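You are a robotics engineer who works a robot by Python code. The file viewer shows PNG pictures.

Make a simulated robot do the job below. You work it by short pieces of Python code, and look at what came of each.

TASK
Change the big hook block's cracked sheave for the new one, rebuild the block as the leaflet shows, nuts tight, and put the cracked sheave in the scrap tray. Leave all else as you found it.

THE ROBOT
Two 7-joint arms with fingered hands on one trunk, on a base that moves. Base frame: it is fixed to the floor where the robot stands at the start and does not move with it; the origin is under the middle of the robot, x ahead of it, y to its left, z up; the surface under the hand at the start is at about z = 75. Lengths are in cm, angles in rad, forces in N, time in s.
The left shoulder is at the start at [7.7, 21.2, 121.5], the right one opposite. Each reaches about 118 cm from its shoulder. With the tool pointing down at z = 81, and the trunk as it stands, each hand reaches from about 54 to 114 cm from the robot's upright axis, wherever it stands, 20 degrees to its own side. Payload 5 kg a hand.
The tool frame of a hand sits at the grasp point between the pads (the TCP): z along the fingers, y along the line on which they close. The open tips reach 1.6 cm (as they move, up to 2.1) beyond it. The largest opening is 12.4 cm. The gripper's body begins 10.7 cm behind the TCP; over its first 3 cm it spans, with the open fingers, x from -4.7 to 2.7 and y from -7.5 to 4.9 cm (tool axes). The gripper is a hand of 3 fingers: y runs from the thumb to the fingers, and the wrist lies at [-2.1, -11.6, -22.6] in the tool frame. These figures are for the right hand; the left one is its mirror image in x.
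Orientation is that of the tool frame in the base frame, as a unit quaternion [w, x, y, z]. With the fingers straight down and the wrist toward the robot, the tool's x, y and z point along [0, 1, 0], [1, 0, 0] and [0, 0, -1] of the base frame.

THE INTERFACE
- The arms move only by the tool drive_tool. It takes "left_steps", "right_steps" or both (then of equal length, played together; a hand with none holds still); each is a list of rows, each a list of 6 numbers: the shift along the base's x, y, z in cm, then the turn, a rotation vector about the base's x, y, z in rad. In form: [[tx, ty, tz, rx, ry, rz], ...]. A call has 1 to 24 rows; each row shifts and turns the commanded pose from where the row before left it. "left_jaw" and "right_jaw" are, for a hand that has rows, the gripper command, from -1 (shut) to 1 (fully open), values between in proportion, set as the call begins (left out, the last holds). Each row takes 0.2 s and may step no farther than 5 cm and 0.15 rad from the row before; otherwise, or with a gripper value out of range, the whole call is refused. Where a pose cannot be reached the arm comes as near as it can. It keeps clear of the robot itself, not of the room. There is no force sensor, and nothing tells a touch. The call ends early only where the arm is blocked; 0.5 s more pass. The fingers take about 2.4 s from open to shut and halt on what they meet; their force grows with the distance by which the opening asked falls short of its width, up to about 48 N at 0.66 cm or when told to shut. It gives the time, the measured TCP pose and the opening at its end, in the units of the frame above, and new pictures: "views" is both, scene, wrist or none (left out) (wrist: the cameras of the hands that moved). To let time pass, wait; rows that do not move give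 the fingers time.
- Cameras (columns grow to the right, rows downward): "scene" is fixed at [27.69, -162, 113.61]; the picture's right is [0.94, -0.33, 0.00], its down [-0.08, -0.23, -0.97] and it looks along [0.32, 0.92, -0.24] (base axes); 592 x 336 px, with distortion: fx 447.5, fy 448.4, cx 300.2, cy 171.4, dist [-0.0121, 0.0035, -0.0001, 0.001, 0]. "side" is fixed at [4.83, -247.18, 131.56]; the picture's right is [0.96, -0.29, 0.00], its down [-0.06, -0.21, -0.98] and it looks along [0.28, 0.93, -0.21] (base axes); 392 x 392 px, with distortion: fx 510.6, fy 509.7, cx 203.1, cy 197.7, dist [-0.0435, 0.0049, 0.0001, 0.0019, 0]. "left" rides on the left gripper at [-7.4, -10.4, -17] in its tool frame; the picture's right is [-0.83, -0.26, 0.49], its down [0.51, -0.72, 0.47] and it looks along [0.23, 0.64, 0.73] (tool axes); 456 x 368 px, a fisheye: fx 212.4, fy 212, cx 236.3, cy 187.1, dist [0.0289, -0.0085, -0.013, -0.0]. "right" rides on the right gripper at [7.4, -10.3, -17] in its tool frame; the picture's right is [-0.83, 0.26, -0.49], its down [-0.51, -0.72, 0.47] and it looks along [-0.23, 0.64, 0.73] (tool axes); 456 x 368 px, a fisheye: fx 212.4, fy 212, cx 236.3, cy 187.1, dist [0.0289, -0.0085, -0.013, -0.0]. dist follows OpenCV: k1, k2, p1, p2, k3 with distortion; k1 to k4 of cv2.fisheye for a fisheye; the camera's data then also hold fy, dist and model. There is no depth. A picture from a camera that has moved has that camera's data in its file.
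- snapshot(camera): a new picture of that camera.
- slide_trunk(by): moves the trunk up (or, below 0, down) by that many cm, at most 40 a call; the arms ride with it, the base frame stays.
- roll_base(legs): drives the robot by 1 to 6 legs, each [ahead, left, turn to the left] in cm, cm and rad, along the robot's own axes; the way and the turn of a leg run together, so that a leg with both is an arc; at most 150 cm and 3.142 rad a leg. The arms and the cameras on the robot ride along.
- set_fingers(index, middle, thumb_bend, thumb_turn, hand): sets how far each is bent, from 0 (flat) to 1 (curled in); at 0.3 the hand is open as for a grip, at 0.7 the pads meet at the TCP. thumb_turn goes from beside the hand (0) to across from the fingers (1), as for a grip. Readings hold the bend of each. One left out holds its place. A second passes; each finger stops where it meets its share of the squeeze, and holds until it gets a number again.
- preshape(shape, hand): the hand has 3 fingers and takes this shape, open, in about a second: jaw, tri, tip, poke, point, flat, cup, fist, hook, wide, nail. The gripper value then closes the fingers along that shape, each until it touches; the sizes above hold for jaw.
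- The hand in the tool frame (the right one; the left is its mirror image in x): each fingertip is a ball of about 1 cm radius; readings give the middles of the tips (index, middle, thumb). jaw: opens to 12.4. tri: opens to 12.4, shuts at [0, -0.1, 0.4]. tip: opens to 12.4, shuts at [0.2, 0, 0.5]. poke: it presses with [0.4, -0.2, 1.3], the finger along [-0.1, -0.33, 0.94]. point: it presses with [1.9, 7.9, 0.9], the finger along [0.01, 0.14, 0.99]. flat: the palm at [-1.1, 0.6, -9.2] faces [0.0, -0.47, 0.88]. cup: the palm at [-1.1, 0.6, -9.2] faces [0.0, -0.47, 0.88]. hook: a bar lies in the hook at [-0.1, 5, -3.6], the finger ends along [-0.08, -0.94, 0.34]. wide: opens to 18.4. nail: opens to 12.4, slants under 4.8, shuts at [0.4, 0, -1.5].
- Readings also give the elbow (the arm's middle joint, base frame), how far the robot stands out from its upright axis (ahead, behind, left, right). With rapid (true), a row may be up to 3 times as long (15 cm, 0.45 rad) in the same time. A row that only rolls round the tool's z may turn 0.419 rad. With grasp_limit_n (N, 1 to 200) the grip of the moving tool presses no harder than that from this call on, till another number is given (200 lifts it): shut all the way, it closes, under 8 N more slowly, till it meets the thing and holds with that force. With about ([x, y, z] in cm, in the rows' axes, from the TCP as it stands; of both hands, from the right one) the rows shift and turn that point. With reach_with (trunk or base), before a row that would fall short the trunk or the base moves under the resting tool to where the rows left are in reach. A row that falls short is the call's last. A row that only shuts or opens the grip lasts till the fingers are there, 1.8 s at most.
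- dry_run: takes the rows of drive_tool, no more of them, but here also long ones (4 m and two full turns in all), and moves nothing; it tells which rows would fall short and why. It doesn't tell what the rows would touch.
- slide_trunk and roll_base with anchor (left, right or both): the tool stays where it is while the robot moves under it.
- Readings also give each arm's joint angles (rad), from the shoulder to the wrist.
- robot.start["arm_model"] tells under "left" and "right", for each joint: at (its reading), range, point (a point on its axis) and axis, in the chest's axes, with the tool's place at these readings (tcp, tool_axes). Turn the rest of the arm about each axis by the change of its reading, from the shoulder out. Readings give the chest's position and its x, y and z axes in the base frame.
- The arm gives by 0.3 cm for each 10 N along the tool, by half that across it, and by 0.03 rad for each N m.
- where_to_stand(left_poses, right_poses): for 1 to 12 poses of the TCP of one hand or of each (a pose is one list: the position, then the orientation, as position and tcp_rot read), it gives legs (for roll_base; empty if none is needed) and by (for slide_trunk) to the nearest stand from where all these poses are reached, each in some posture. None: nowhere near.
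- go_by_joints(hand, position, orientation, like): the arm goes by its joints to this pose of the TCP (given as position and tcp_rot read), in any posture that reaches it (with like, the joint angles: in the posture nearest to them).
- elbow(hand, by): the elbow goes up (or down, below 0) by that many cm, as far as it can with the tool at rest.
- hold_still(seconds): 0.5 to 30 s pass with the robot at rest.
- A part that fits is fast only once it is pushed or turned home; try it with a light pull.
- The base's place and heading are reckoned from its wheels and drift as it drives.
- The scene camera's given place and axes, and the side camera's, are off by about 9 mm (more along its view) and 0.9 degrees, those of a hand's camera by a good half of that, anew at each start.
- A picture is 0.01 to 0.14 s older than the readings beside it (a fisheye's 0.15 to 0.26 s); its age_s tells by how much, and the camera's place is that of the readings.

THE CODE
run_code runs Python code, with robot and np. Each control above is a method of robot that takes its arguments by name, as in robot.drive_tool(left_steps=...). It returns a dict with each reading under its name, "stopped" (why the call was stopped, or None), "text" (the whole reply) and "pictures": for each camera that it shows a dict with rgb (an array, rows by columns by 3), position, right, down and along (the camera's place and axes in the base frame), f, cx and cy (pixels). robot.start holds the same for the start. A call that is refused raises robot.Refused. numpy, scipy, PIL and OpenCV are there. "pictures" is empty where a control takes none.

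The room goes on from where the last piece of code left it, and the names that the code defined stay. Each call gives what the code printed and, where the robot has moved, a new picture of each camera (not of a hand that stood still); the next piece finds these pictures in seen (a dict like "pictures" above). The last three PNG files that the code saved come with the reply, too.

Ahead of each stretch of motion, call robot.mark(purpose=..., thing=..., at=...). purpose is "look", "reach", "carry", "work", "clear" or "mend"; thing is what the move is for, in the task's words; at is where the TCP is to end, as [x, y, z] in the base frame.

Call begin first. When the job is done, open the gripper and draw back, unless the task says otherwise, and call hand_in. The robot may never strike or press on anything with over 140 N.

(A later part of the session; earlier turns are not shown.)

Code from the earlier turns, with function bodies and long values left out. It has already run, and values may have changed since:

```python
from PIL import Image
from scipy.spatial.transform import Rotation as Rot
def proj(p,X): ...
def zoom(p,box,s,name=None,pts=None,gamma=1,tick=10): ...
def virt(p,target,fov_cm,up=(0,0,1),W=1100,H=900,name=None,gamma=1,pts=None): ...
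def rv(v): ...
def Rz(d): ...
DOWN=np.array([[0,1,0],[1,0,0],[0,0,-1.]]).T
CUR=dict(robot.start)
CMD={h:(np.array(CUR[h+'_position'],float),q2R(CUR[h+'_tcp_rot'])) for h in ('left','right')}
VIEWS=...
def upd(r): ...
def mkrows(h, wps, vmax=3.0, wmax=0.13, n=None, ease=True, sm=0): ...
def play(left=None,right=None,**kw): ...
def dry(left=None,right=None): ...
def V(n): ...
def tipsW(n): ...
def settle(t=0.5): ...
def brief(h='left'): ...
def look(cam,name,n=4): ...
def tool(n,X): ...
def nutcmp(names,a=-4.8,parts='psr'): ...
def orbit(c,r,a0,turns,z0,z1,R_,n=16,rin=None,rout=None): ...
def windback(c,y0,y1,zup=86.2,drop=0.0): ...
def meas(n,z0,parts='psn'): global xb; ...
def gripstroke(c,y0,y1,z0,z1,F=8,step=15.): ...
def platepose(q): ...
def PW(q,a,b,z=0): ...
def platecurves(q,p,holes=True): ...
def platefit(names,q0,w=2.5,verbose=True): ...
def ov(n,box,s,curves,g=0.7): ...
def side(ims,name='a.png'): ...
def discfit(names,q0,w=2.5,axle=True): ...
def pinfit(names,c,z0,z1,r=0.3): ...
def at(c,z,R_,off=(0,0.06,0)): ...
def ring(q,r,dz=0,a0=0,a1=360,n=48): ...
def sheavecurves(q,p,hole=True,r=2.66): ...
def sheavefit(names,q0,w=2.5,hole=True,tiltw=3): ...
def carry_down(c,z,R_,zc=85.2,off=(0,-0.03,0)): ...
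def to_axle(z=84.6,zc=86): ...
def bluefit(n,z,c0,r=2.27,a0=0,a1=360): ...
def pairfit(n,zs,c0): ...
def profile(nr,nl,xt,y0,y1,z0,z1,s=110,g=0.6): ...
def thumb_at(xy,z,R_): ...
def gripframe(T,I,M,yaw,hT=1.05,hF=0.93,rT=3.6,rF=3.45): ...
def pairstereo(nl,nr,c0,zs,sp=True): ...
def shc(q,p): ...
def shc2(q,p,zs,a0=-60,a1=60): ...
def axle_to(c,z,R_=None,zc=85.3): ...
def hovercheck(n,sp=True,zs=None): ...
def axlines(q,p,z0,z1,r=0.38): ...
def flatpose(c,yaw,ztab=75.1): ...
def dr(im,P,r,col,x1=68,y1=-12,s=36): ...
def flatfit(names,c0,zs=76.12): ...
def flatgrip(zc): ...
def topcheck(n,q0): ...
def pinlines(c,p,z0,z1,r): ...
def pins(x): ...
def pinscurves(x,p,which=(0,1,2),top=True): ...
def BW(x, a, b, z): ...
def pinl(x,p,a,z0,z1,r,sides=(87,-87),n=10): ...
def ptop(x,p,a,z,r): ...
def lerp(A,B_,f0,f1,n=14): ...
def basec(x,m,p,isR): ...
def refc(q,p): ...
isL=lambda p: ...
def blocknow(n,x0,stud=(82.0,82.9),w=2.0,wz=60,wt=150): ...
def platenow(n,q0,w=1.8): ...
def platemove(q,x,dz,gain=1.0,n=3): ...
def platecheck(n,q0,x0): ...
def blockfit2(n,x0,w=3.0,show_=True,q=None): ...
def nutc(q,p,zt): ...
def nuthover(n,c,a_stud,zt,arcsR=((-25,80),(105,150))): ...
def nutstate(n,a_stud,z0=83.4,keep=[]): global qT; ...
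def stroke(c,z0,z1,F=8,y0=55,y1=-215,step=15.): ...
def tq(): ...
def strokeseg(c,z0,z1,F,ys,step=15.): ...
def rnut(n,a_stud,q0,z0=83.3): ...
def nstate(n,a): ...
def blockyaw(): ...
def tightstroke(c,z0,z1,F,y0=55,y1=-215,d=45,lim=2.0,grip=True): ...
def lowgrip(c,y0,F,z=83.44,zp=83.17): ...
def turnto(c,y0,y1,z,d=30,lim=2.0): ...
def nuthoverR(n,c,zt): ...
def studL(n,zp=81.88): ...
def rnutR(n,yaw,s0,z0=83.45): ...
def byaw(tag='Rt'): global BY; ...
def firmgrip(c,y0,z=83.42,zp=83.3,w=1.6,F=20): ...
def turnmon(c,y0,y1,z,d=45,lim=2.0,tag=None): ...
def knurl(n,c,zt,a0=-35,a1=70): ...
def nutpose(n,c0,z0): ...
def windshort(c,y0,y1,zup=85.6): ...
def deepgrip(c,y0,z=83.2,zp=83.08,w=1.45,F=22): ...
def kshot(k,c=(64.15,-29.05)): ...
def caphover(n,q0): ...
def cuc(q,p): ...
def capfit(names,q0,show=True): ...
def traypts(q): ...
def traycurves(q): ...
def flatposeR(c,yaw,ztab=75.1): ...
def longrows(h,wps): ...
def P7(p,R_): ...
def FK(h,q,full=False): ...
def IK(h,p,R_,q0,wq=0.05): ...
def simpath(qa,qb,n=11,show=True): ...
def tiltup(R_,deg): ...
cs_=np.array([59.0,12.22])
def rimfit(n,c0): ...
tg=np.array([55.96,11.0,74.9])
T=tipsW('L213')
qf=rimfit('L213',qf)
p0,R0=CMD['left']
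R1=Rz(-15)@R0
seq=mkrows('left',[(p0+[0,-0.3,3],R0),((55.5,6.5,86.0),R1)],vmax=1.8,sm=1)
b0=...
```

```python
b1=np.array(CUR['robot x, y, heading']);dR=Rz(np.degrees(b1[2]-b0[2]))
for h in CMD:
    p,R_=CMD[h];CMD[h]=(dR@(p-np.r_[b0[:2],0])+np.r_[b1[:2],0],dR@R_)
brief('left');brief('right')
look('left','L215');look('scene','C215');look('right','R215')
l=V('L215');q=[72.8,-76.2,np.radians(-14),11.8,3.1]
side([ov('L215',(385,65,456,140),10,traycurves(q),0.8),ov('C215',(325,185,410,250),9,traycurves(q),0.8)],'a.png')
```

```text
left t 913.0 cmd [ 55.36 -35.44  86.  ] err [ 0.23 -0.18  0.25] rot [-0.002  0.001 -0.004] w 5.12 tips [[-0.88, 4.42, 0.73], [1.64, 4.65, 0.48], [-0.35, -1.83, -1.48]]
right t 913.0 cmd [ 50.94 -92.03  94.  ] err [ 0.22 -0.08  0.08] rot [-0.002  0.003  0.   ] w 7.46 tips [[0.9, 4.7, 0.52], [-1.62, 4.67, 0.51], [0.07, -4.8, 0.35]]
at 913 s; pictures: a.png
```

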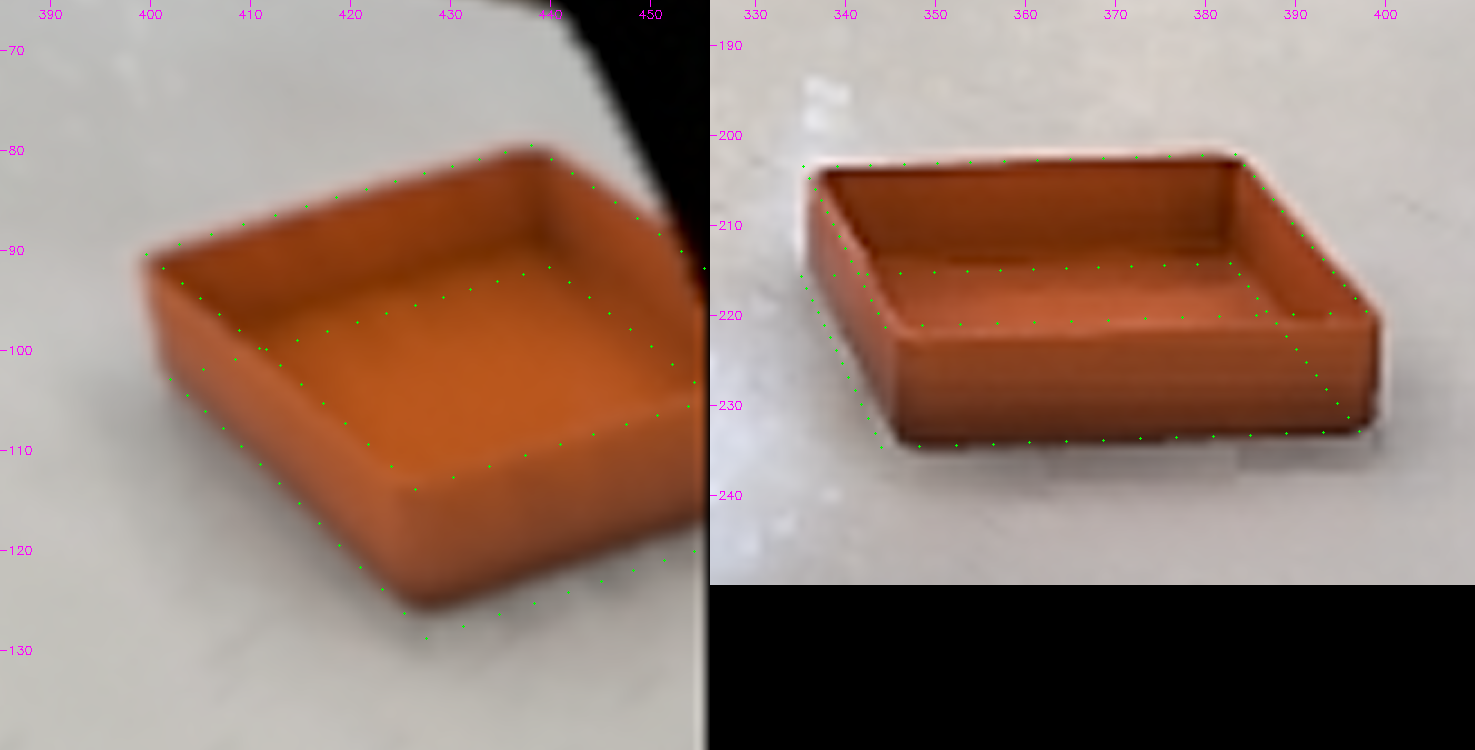

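```python
TC=np.array([73.1,-76.3]);TY=-14.
tips=np.array(CUR['left_fingertips']);Rlev=flatpose(cs_,0)[1]
f0=Rlev[:,1].copy();f0[2]=0;f0/=np.linalg.norm(f0);up=np.array([0,0,1.])
def spheres(opening=0.0):
    W=tips@Rlev.T;S=[]
    th=W[2];j1=th-2.35*f0+0.1*up;j2=th-4.9*f0+3.6*up
    for t in np.linspace(0,1,4): S.append((th+(j1-th)*t,1.2))
    for t in np.linspace(0,1,8): S.append((j1+(j2-j1)*t,1.3))
    for k in(0,1):
        b=W[k]+opening*f0;j=b+0.5*f0+1.6*up;j2_=b+0.1*f0+4.7*up
        S+=[(b,1.0),((b+j)/2,1.05),(j,1.15),((j+j2_)/2,1.1),(j2_,1.2)]
    return np.array([s[0] for s in S])@Rlev,np.array([s[1] for s in S])
def clearance(p,R_,opening=0.0,TC=TC,TY=TY):
    S,r=spheres(opening);X=p+S@R_.T;L=(X-np.r_[TC,0])@Rz(TY)
    m=np.maximum(abs(L[:,0]),abs(L[:,1]));dh=np.where(m<5.55,5.55-m,np.where(m>5.9,m-5.9,0));dz=np.maximum(X[:,2]-78.2,0)
    return np.hypot(dh,dz)-r,X[:,2]-r
shc=np.array([0.2,1.45,-0.3])
for tilt in(0,8,12,16,20,25):
    R_=tiltup(flatpose(cs_,-59)[1],tilt);best=None
    z=75.45+0.25-min(clearance(np.zeros(3),R_)[1])
    for dx in np.arange(-4,4,0.1):
        for dy in np.arange(-1,1,0.1):
            p=np.r_[TC+(Rz(-59)@[dx,dy,0])[:2],z];cl=min(clearance(p,R_)[0].min(),clearance(p,R_,0.7)[0].min())
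            if best is None or cl>best[0]: best=(cl,p,dx,dy)
    print(tilt,round(best[0],2),best[1].round(2),round(best[2],1),round(best[3],1),'sheave top centre',(best[1]+R_@shc).round(2))
```

```text
0 -0.09 [ 74.68 -79.9   76.05] 3.9 -0.5 sheave top centre [ 75.53 -80.9   76.76]
8 -0.03 [ 74.68 -79.9   76.67] 3.9 -0.5 sheave top centre [ 75.58 -80.97  77.2 ]
12 0.01 [ 72.26 -74.71  76.98] -1.8 0.1 sheave top centre [ 73.17 -75.81  77.41]
16 0.29 [ 72.12 -74.09  77.3 ] -2.4 0.3 sheave top centre [ 73.05 -75.21  77.63]
20 0.67 [ 71.74 -73.85  77.6 ] -2.8 0.1 sheave top centre [ 72.68 -74.99  77.83]
25 1.1 [ 71.47 -73.2   77.98] -3.5 0.2 sheave top centre [ 72.41 -74.35  78.08]
at 913 s; pictures: none, as the robot has not moved
```

```python
RT=tiltup(flatpose(cs_,-59)[1],19);pT=np.array([71.85,-73.9,77.5]);hov=np.r_[pT[:2],81.0]
robot.mark(purpose='carry',thing='cracked sheave',at=[float(x) for x in pT])
p0,R0=CMD['left'];Rm=rv(0.4*Rot.from_matrix(RT@R0.T).as_rotvec())@R0;Rm2=rv(0.9*Rot.from_matrix(RT@R0.T).as_rotvec())@R0
seq=mkrows('left',[((64,-45,86),Rm),((71,-69,84),Rm2),(hov,RT)],vmax=3.0,sm=2)
dry(left=seq+[(pT,RT)])
play(left=seq);settle();brief()
look('left','L216');look('scene','C216');look('right','R216')
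q=[73.1,-76.3,np.radians(-14),11.7,3.1]
side([ov('L216',(150,130,340,320),4,traycurves(q),0.8),ov('C216',(320,150,420,250),7.5,traycurves(q),0.8)],'a.png')
```

```text
every row is in reach
left fingertips at the last pose, as now bent (base frame): [[73.6, -78.1, 76.8], [75.9, -77.1, 77.1], [71.0, -72.5, 79.3]]
left t 917.1 cmd [ 71.85 -73.9   81.  ] err [ 0.41 -0.09 -0.06] rot [-0.001  0.001 -0.001] w 5.14 tips [[-0.88, 4.42, 0.73], [1.64, 4.65, 0.48], [-0.35, -1.83, -1.48]]
at 917 s; pictures: scene, left, side, a.png
```

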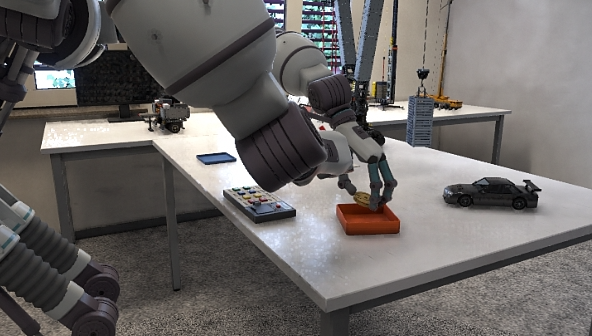

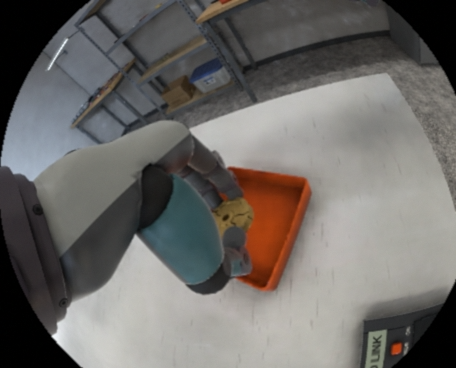

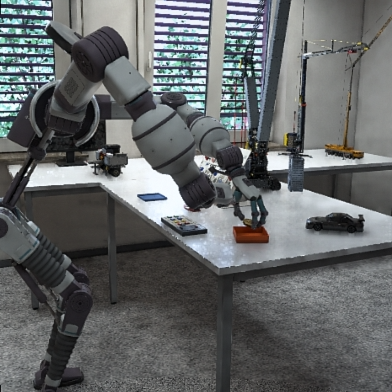

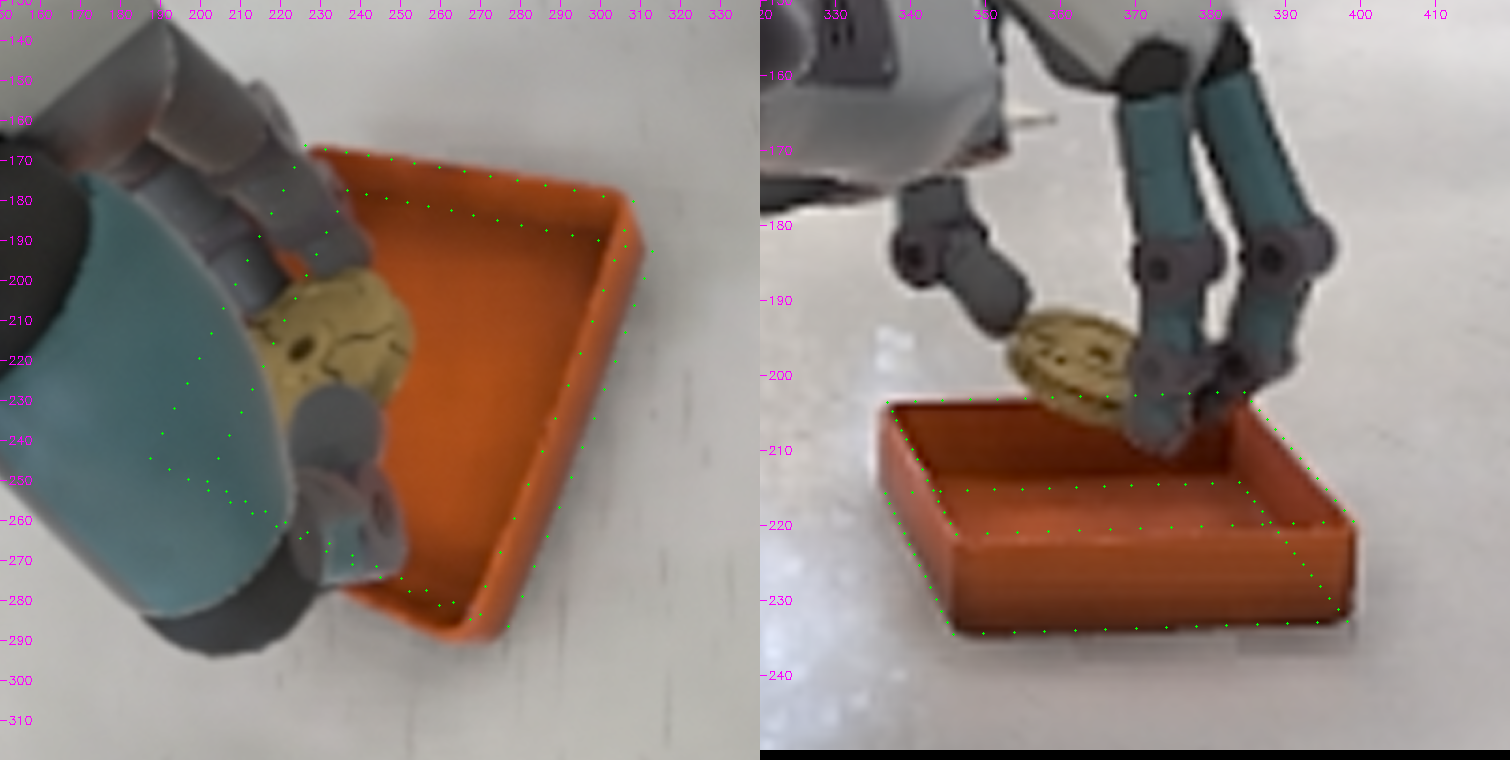

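```python
tgt=np.array([71.5,-73.75,77.55])
robot.mark(purpose='carry',thing='cracked sheave',at=[71.85,-73.85,77.5])
play(left=mkrows('left',[(np.r_[tgt[:2],79.8],RT),(tgt,RT)],n=7));settle();brief()
look('left','L217');look('scene','C217')
v=VIEWS['L217'];cl,zz=clearance(v['tp'],v['tR']);print('clear',cl.min().round(2),'lowest',zz.min().round(2))
side([ov('L217',(150,130,340,320),4,traycurves(q),0.8),ov('C217',(320,150,420,250),7.5,traycurves(q),0.8)],'a.png')
```

```text
left t 919.3 cmd [ 71.5  -73.75  77.55] err [0.15 0.21 0.11] rot [-0.001  0.001 -0.001] w 5.14 tips [[-0.88, 4.42, 0.73], [1.64, 4.65, 0.48], [-0.35, -1.83, -1.48]]
clear 0.61 lowest 75.83
at 919 s; pictures: scene, left, side, a.png
```

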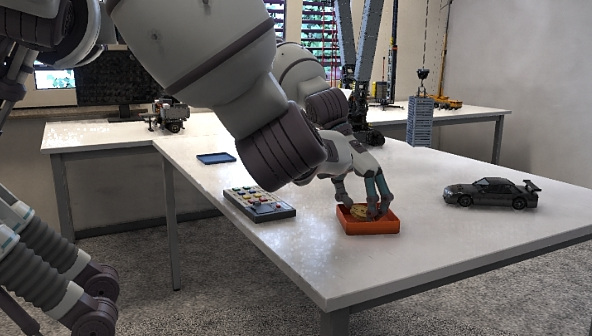

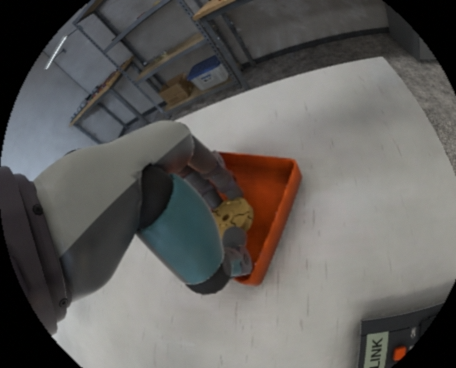

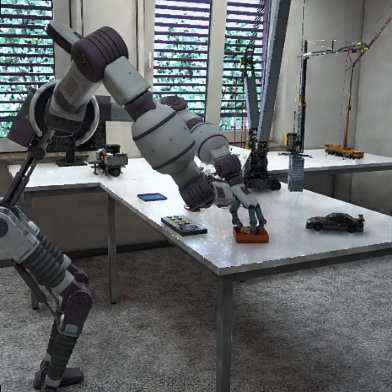

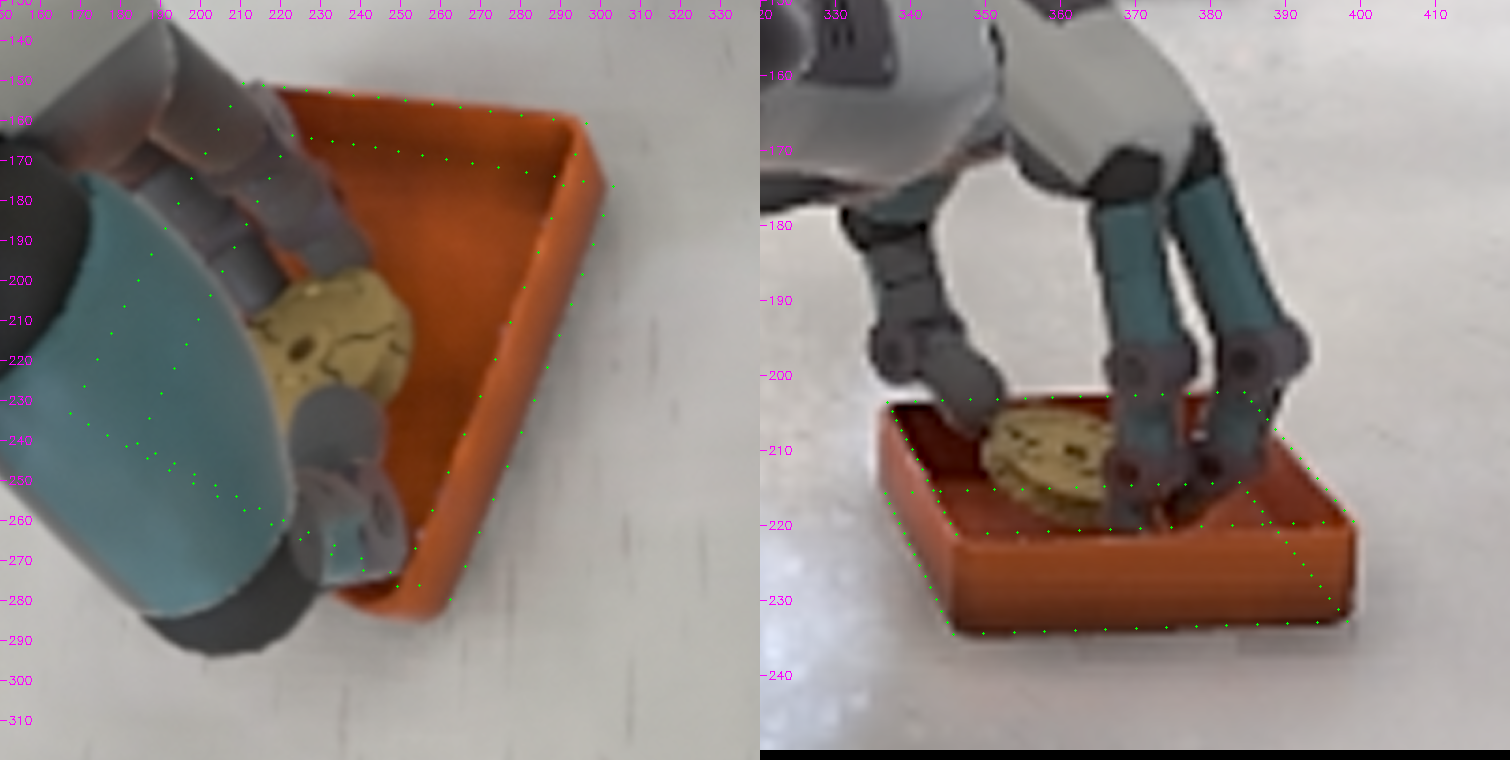

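```python
robot.mark(purpose='clear',thing='cracked sheave',at=[71.7,-73.6,77.6])
upd(robot.set_fingers(index=0.41,middle=0.40,hand='left'));brief();settle(0.5);brief()
look('left','L218');look('scene','C218')
side([ov('L218',(150,130,340,320),4,traycurves(q),0.8),ov('C218',(320,150,420,250),7.5,traycurves(q),0.8)],'a.png')
```

```text
left t 920.6 cmd [ 71.5  -73.75  77.55] err [0.15 0.21 0.12] rot [-0.001  0.001 -0.001] w 6.28 tips [[-0.98, 5.57, 0.67], [1.43, 5.7, 0.46], [-0.22, -1.82, -1.63]]
left t 921.1 cmd [ 71.5  -73.75  77.55] err [0.15 0.21 0.12] rot [-0.001  0.001 -0.001] w 6.24 tips [[-0.89, 5.58, 0.48], [1.43, 5.7, 0.46], [-0.22, -1.82, -1.63]]
at 921 s; pictures: scene, left, side, a.png
```

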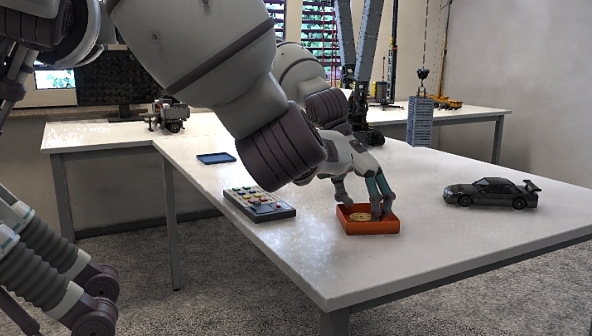

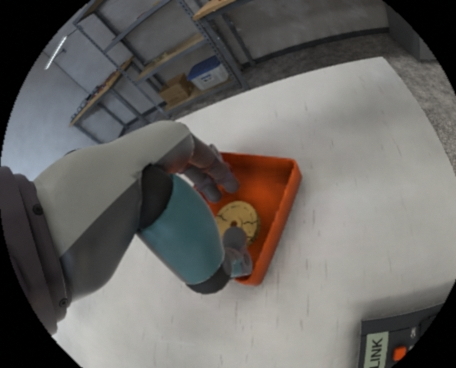

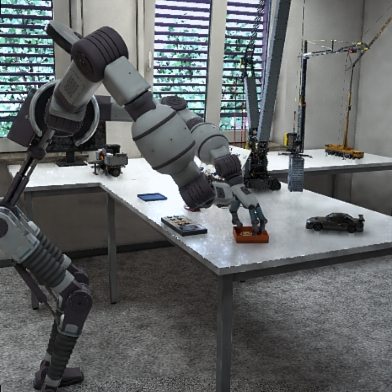

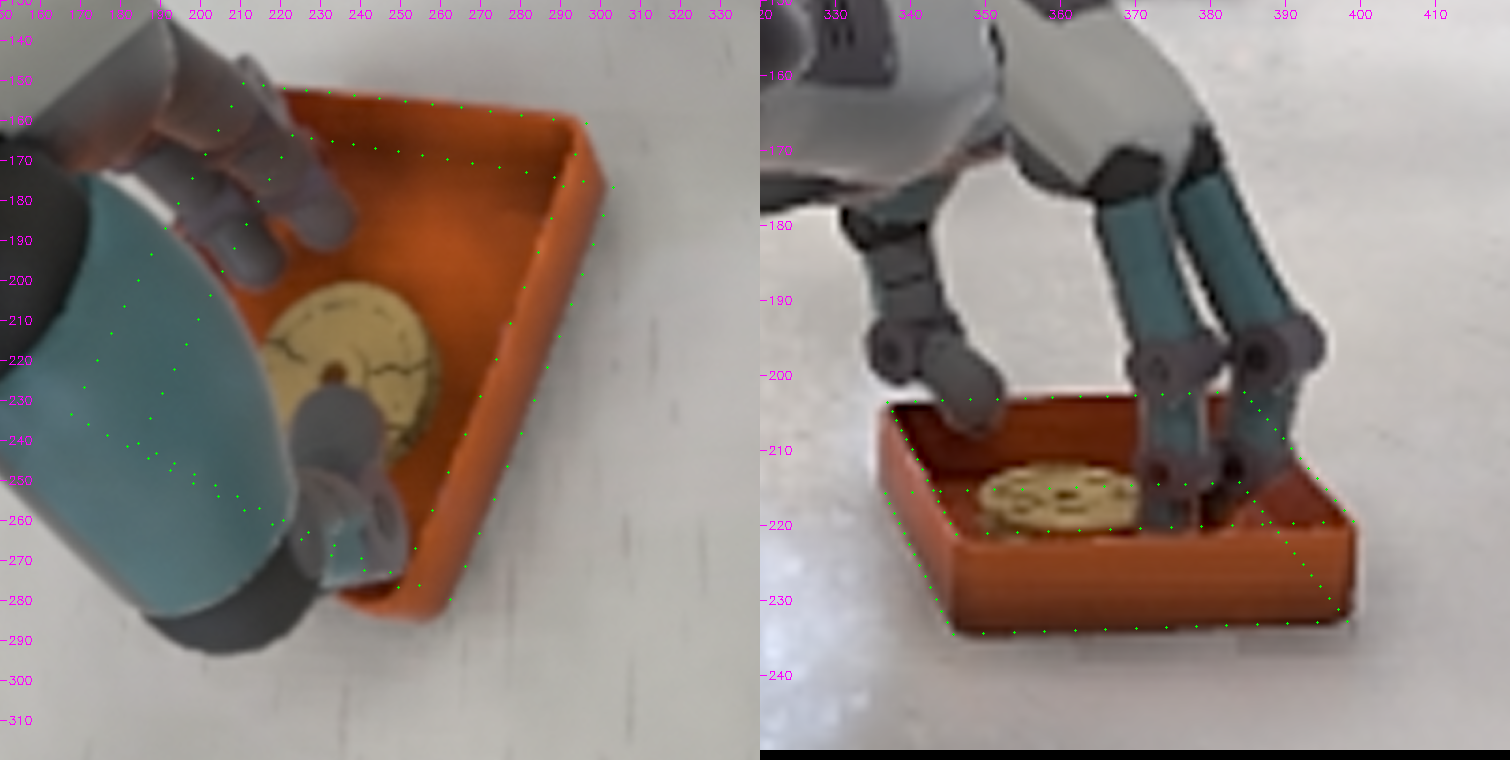

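```python
fin=np.array([55.,-34,95]);Rf=Rz(0)@DOWN
robot.mark(purpose='clear',thing='cracked sheave',at=[55,-34,95])
p0,R0=CMD['left']
s1=mkrows('left',[(p0+[-0.1,0.2,4],R0),(p0+[-0.6,1.2,7.5],R0)],n=4)
c0=CMD['left'];CMD['left']=s1[-1];s2=mkrows('left',[((67,-62,91),Rz(15)@R0),(fin,Rf)],vmax=3.6,sm=1);CMD['left']=c0
dry(left=s1+s2)
play(left=s1);play(left=s2,left_jaw=1,grasp_limit_n=30);settle();brief('left');brief('right')
look('left','L219');look('scene','C219');look('side','D219');look('right','R219')
l=V('L219');u=proj(l,np.array([[64,-26.5,80.]]))[0];print(u)
zoom(l,(int(u[0])-60,int(u[1])-50,int(u[0])+60,int(u[1])+50),8,name='a.png',gamma=0.8)
a=zoom(V('C0'),(140,60,592,260),3,gamma=0.9,tick=50);b=zoom(V('C219'),(140,60,592,260),3,gamma=0.9,tick=50)
Image.fromarray(np.vstack([a,b])).save('b.png')
```

```text
every row is in reach
left fingertips at the last pose, as now bent (base frame): [[60.8, -34.9, 94.7], [60.9, -32.5, 94.7], [53.4, -34.3, 96.8]]
left t 926.3 cmd [ 55. -34.  95.] err [0.13 0.11 0.19] rot [-0.007  0.004 -0.006] w 11.57 tips [[-0.01, 6.89, 0.4], [1.32, -0.36, -5.7], [0.01, -7.23, 0.18]]
right t 926.3 cmd [ 50.94 -92.03  94.  ] err [ 0.29 -0.02  0.09] rot [-0.003  0.002  0.003] w 7.46 tips [[0.9, 4.7, 0.52], [-1.62, 4.67, 0.51], [0.07, -4.8, 0.35]]
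[229.42542948 231.7643531 ]
at 927 s; pictures: scene, left, side, a.png, b.png
```

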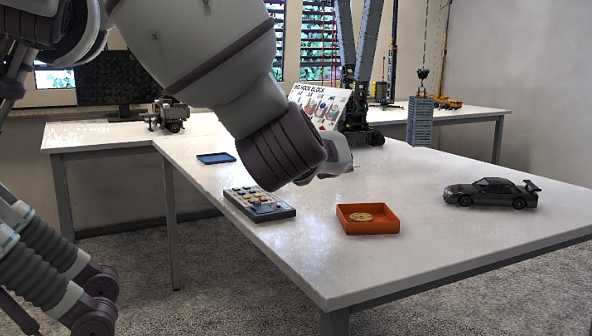

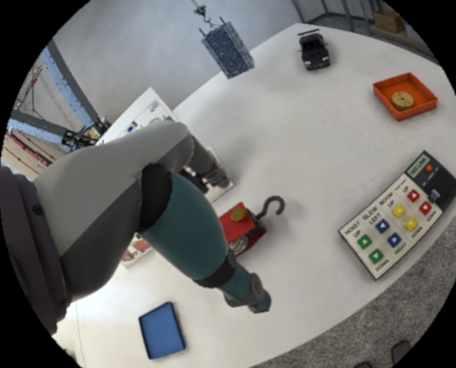

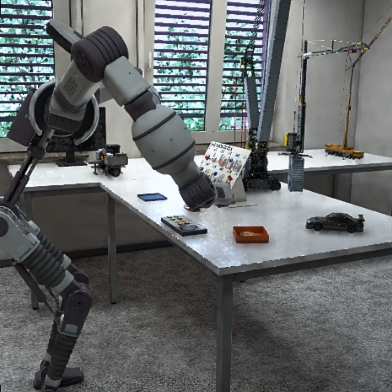

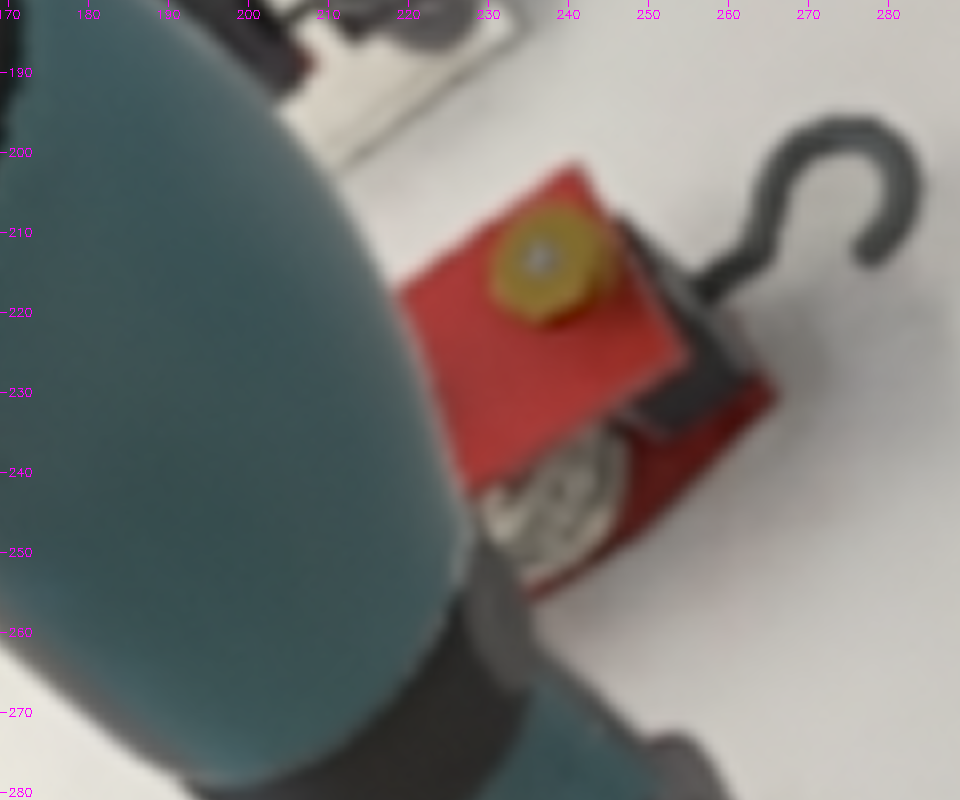

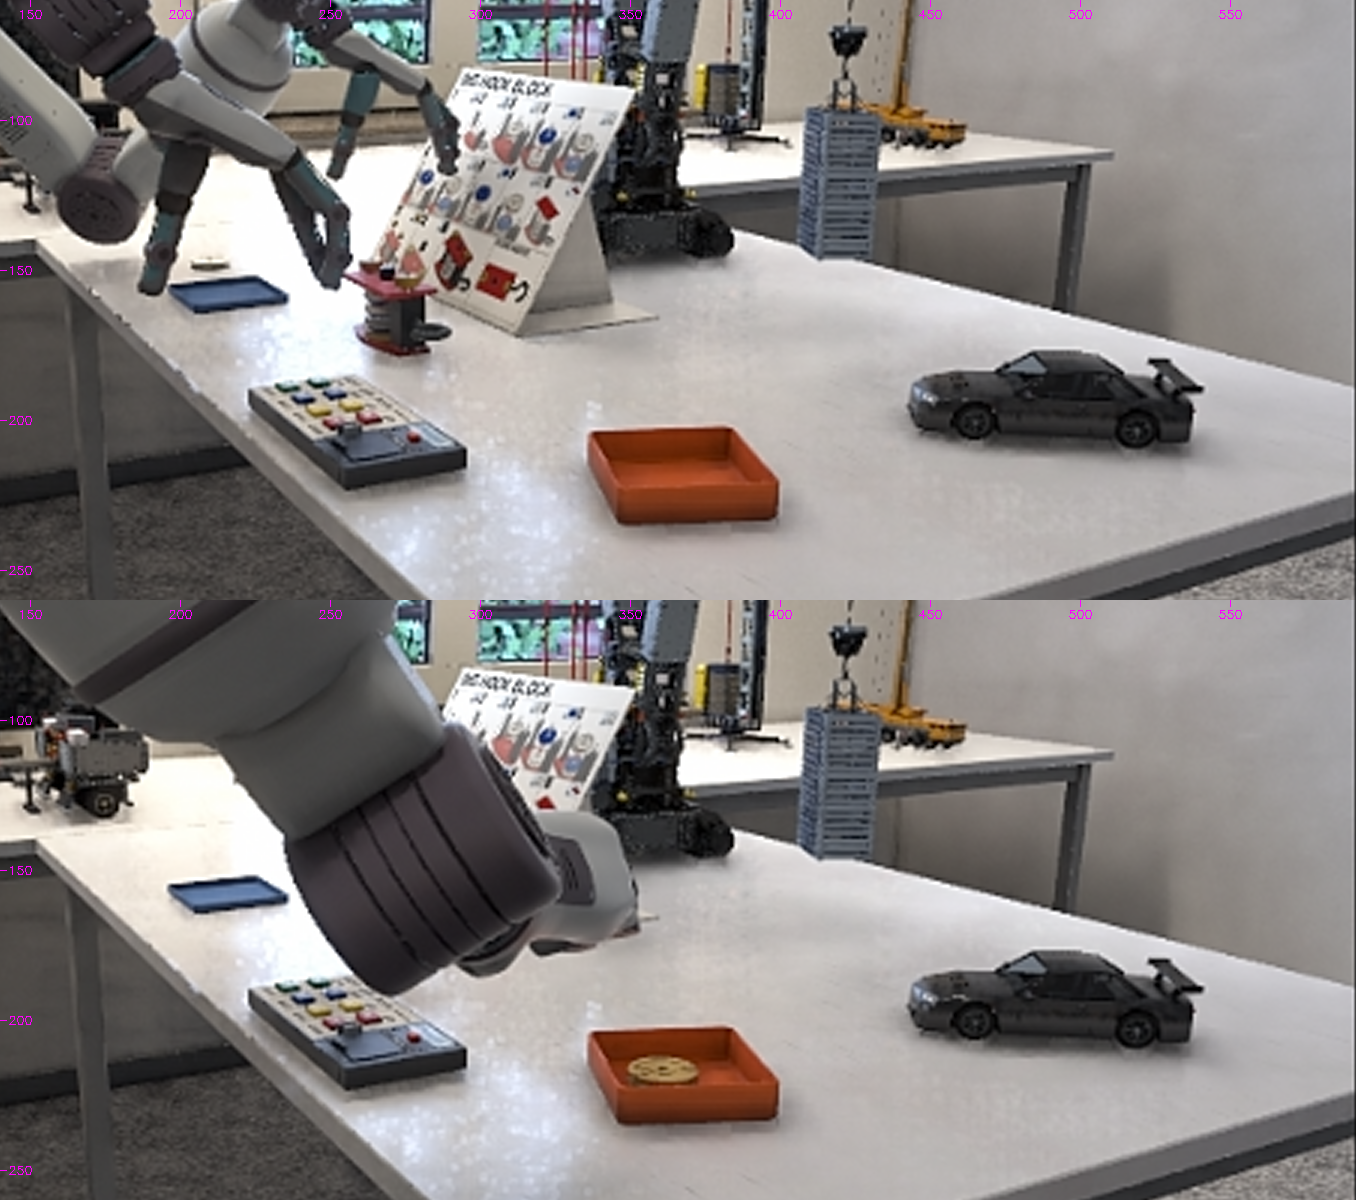

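```python
r=V('R219');u=proj(r,np.array([[64,-26.5,80.]]))[0]
zoom(r,(int(u[0])-30,int(u[1])-25,int(u[0])+30,int(u[1])+25),14,name='a.png',gamma=0.8)
virt(V('R204'),np.array([80,-14,86.]),42,name='b.png')
print(CUR['left_position'],CUR['right_position'])
```

```text
[55.13, -33.89, 95.19] [51.23, -92.05, 94.09]
at 927 s; pictures: a.png, b.png
```

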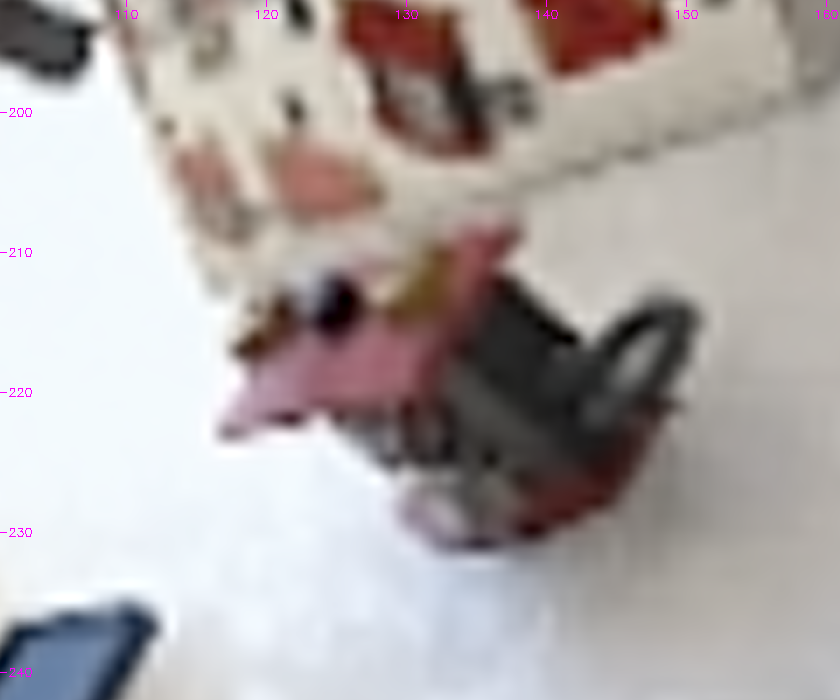

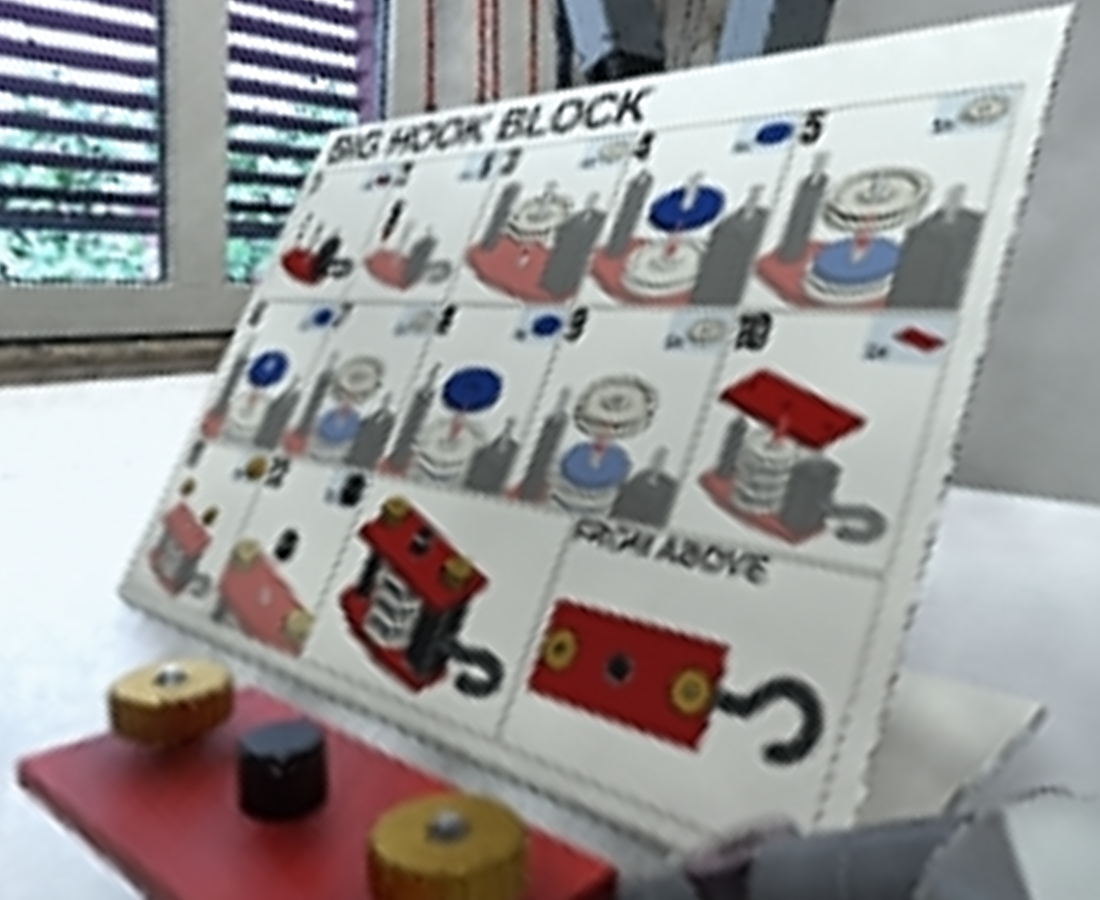

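Request:
hand_in()

```text
Handed in.
```

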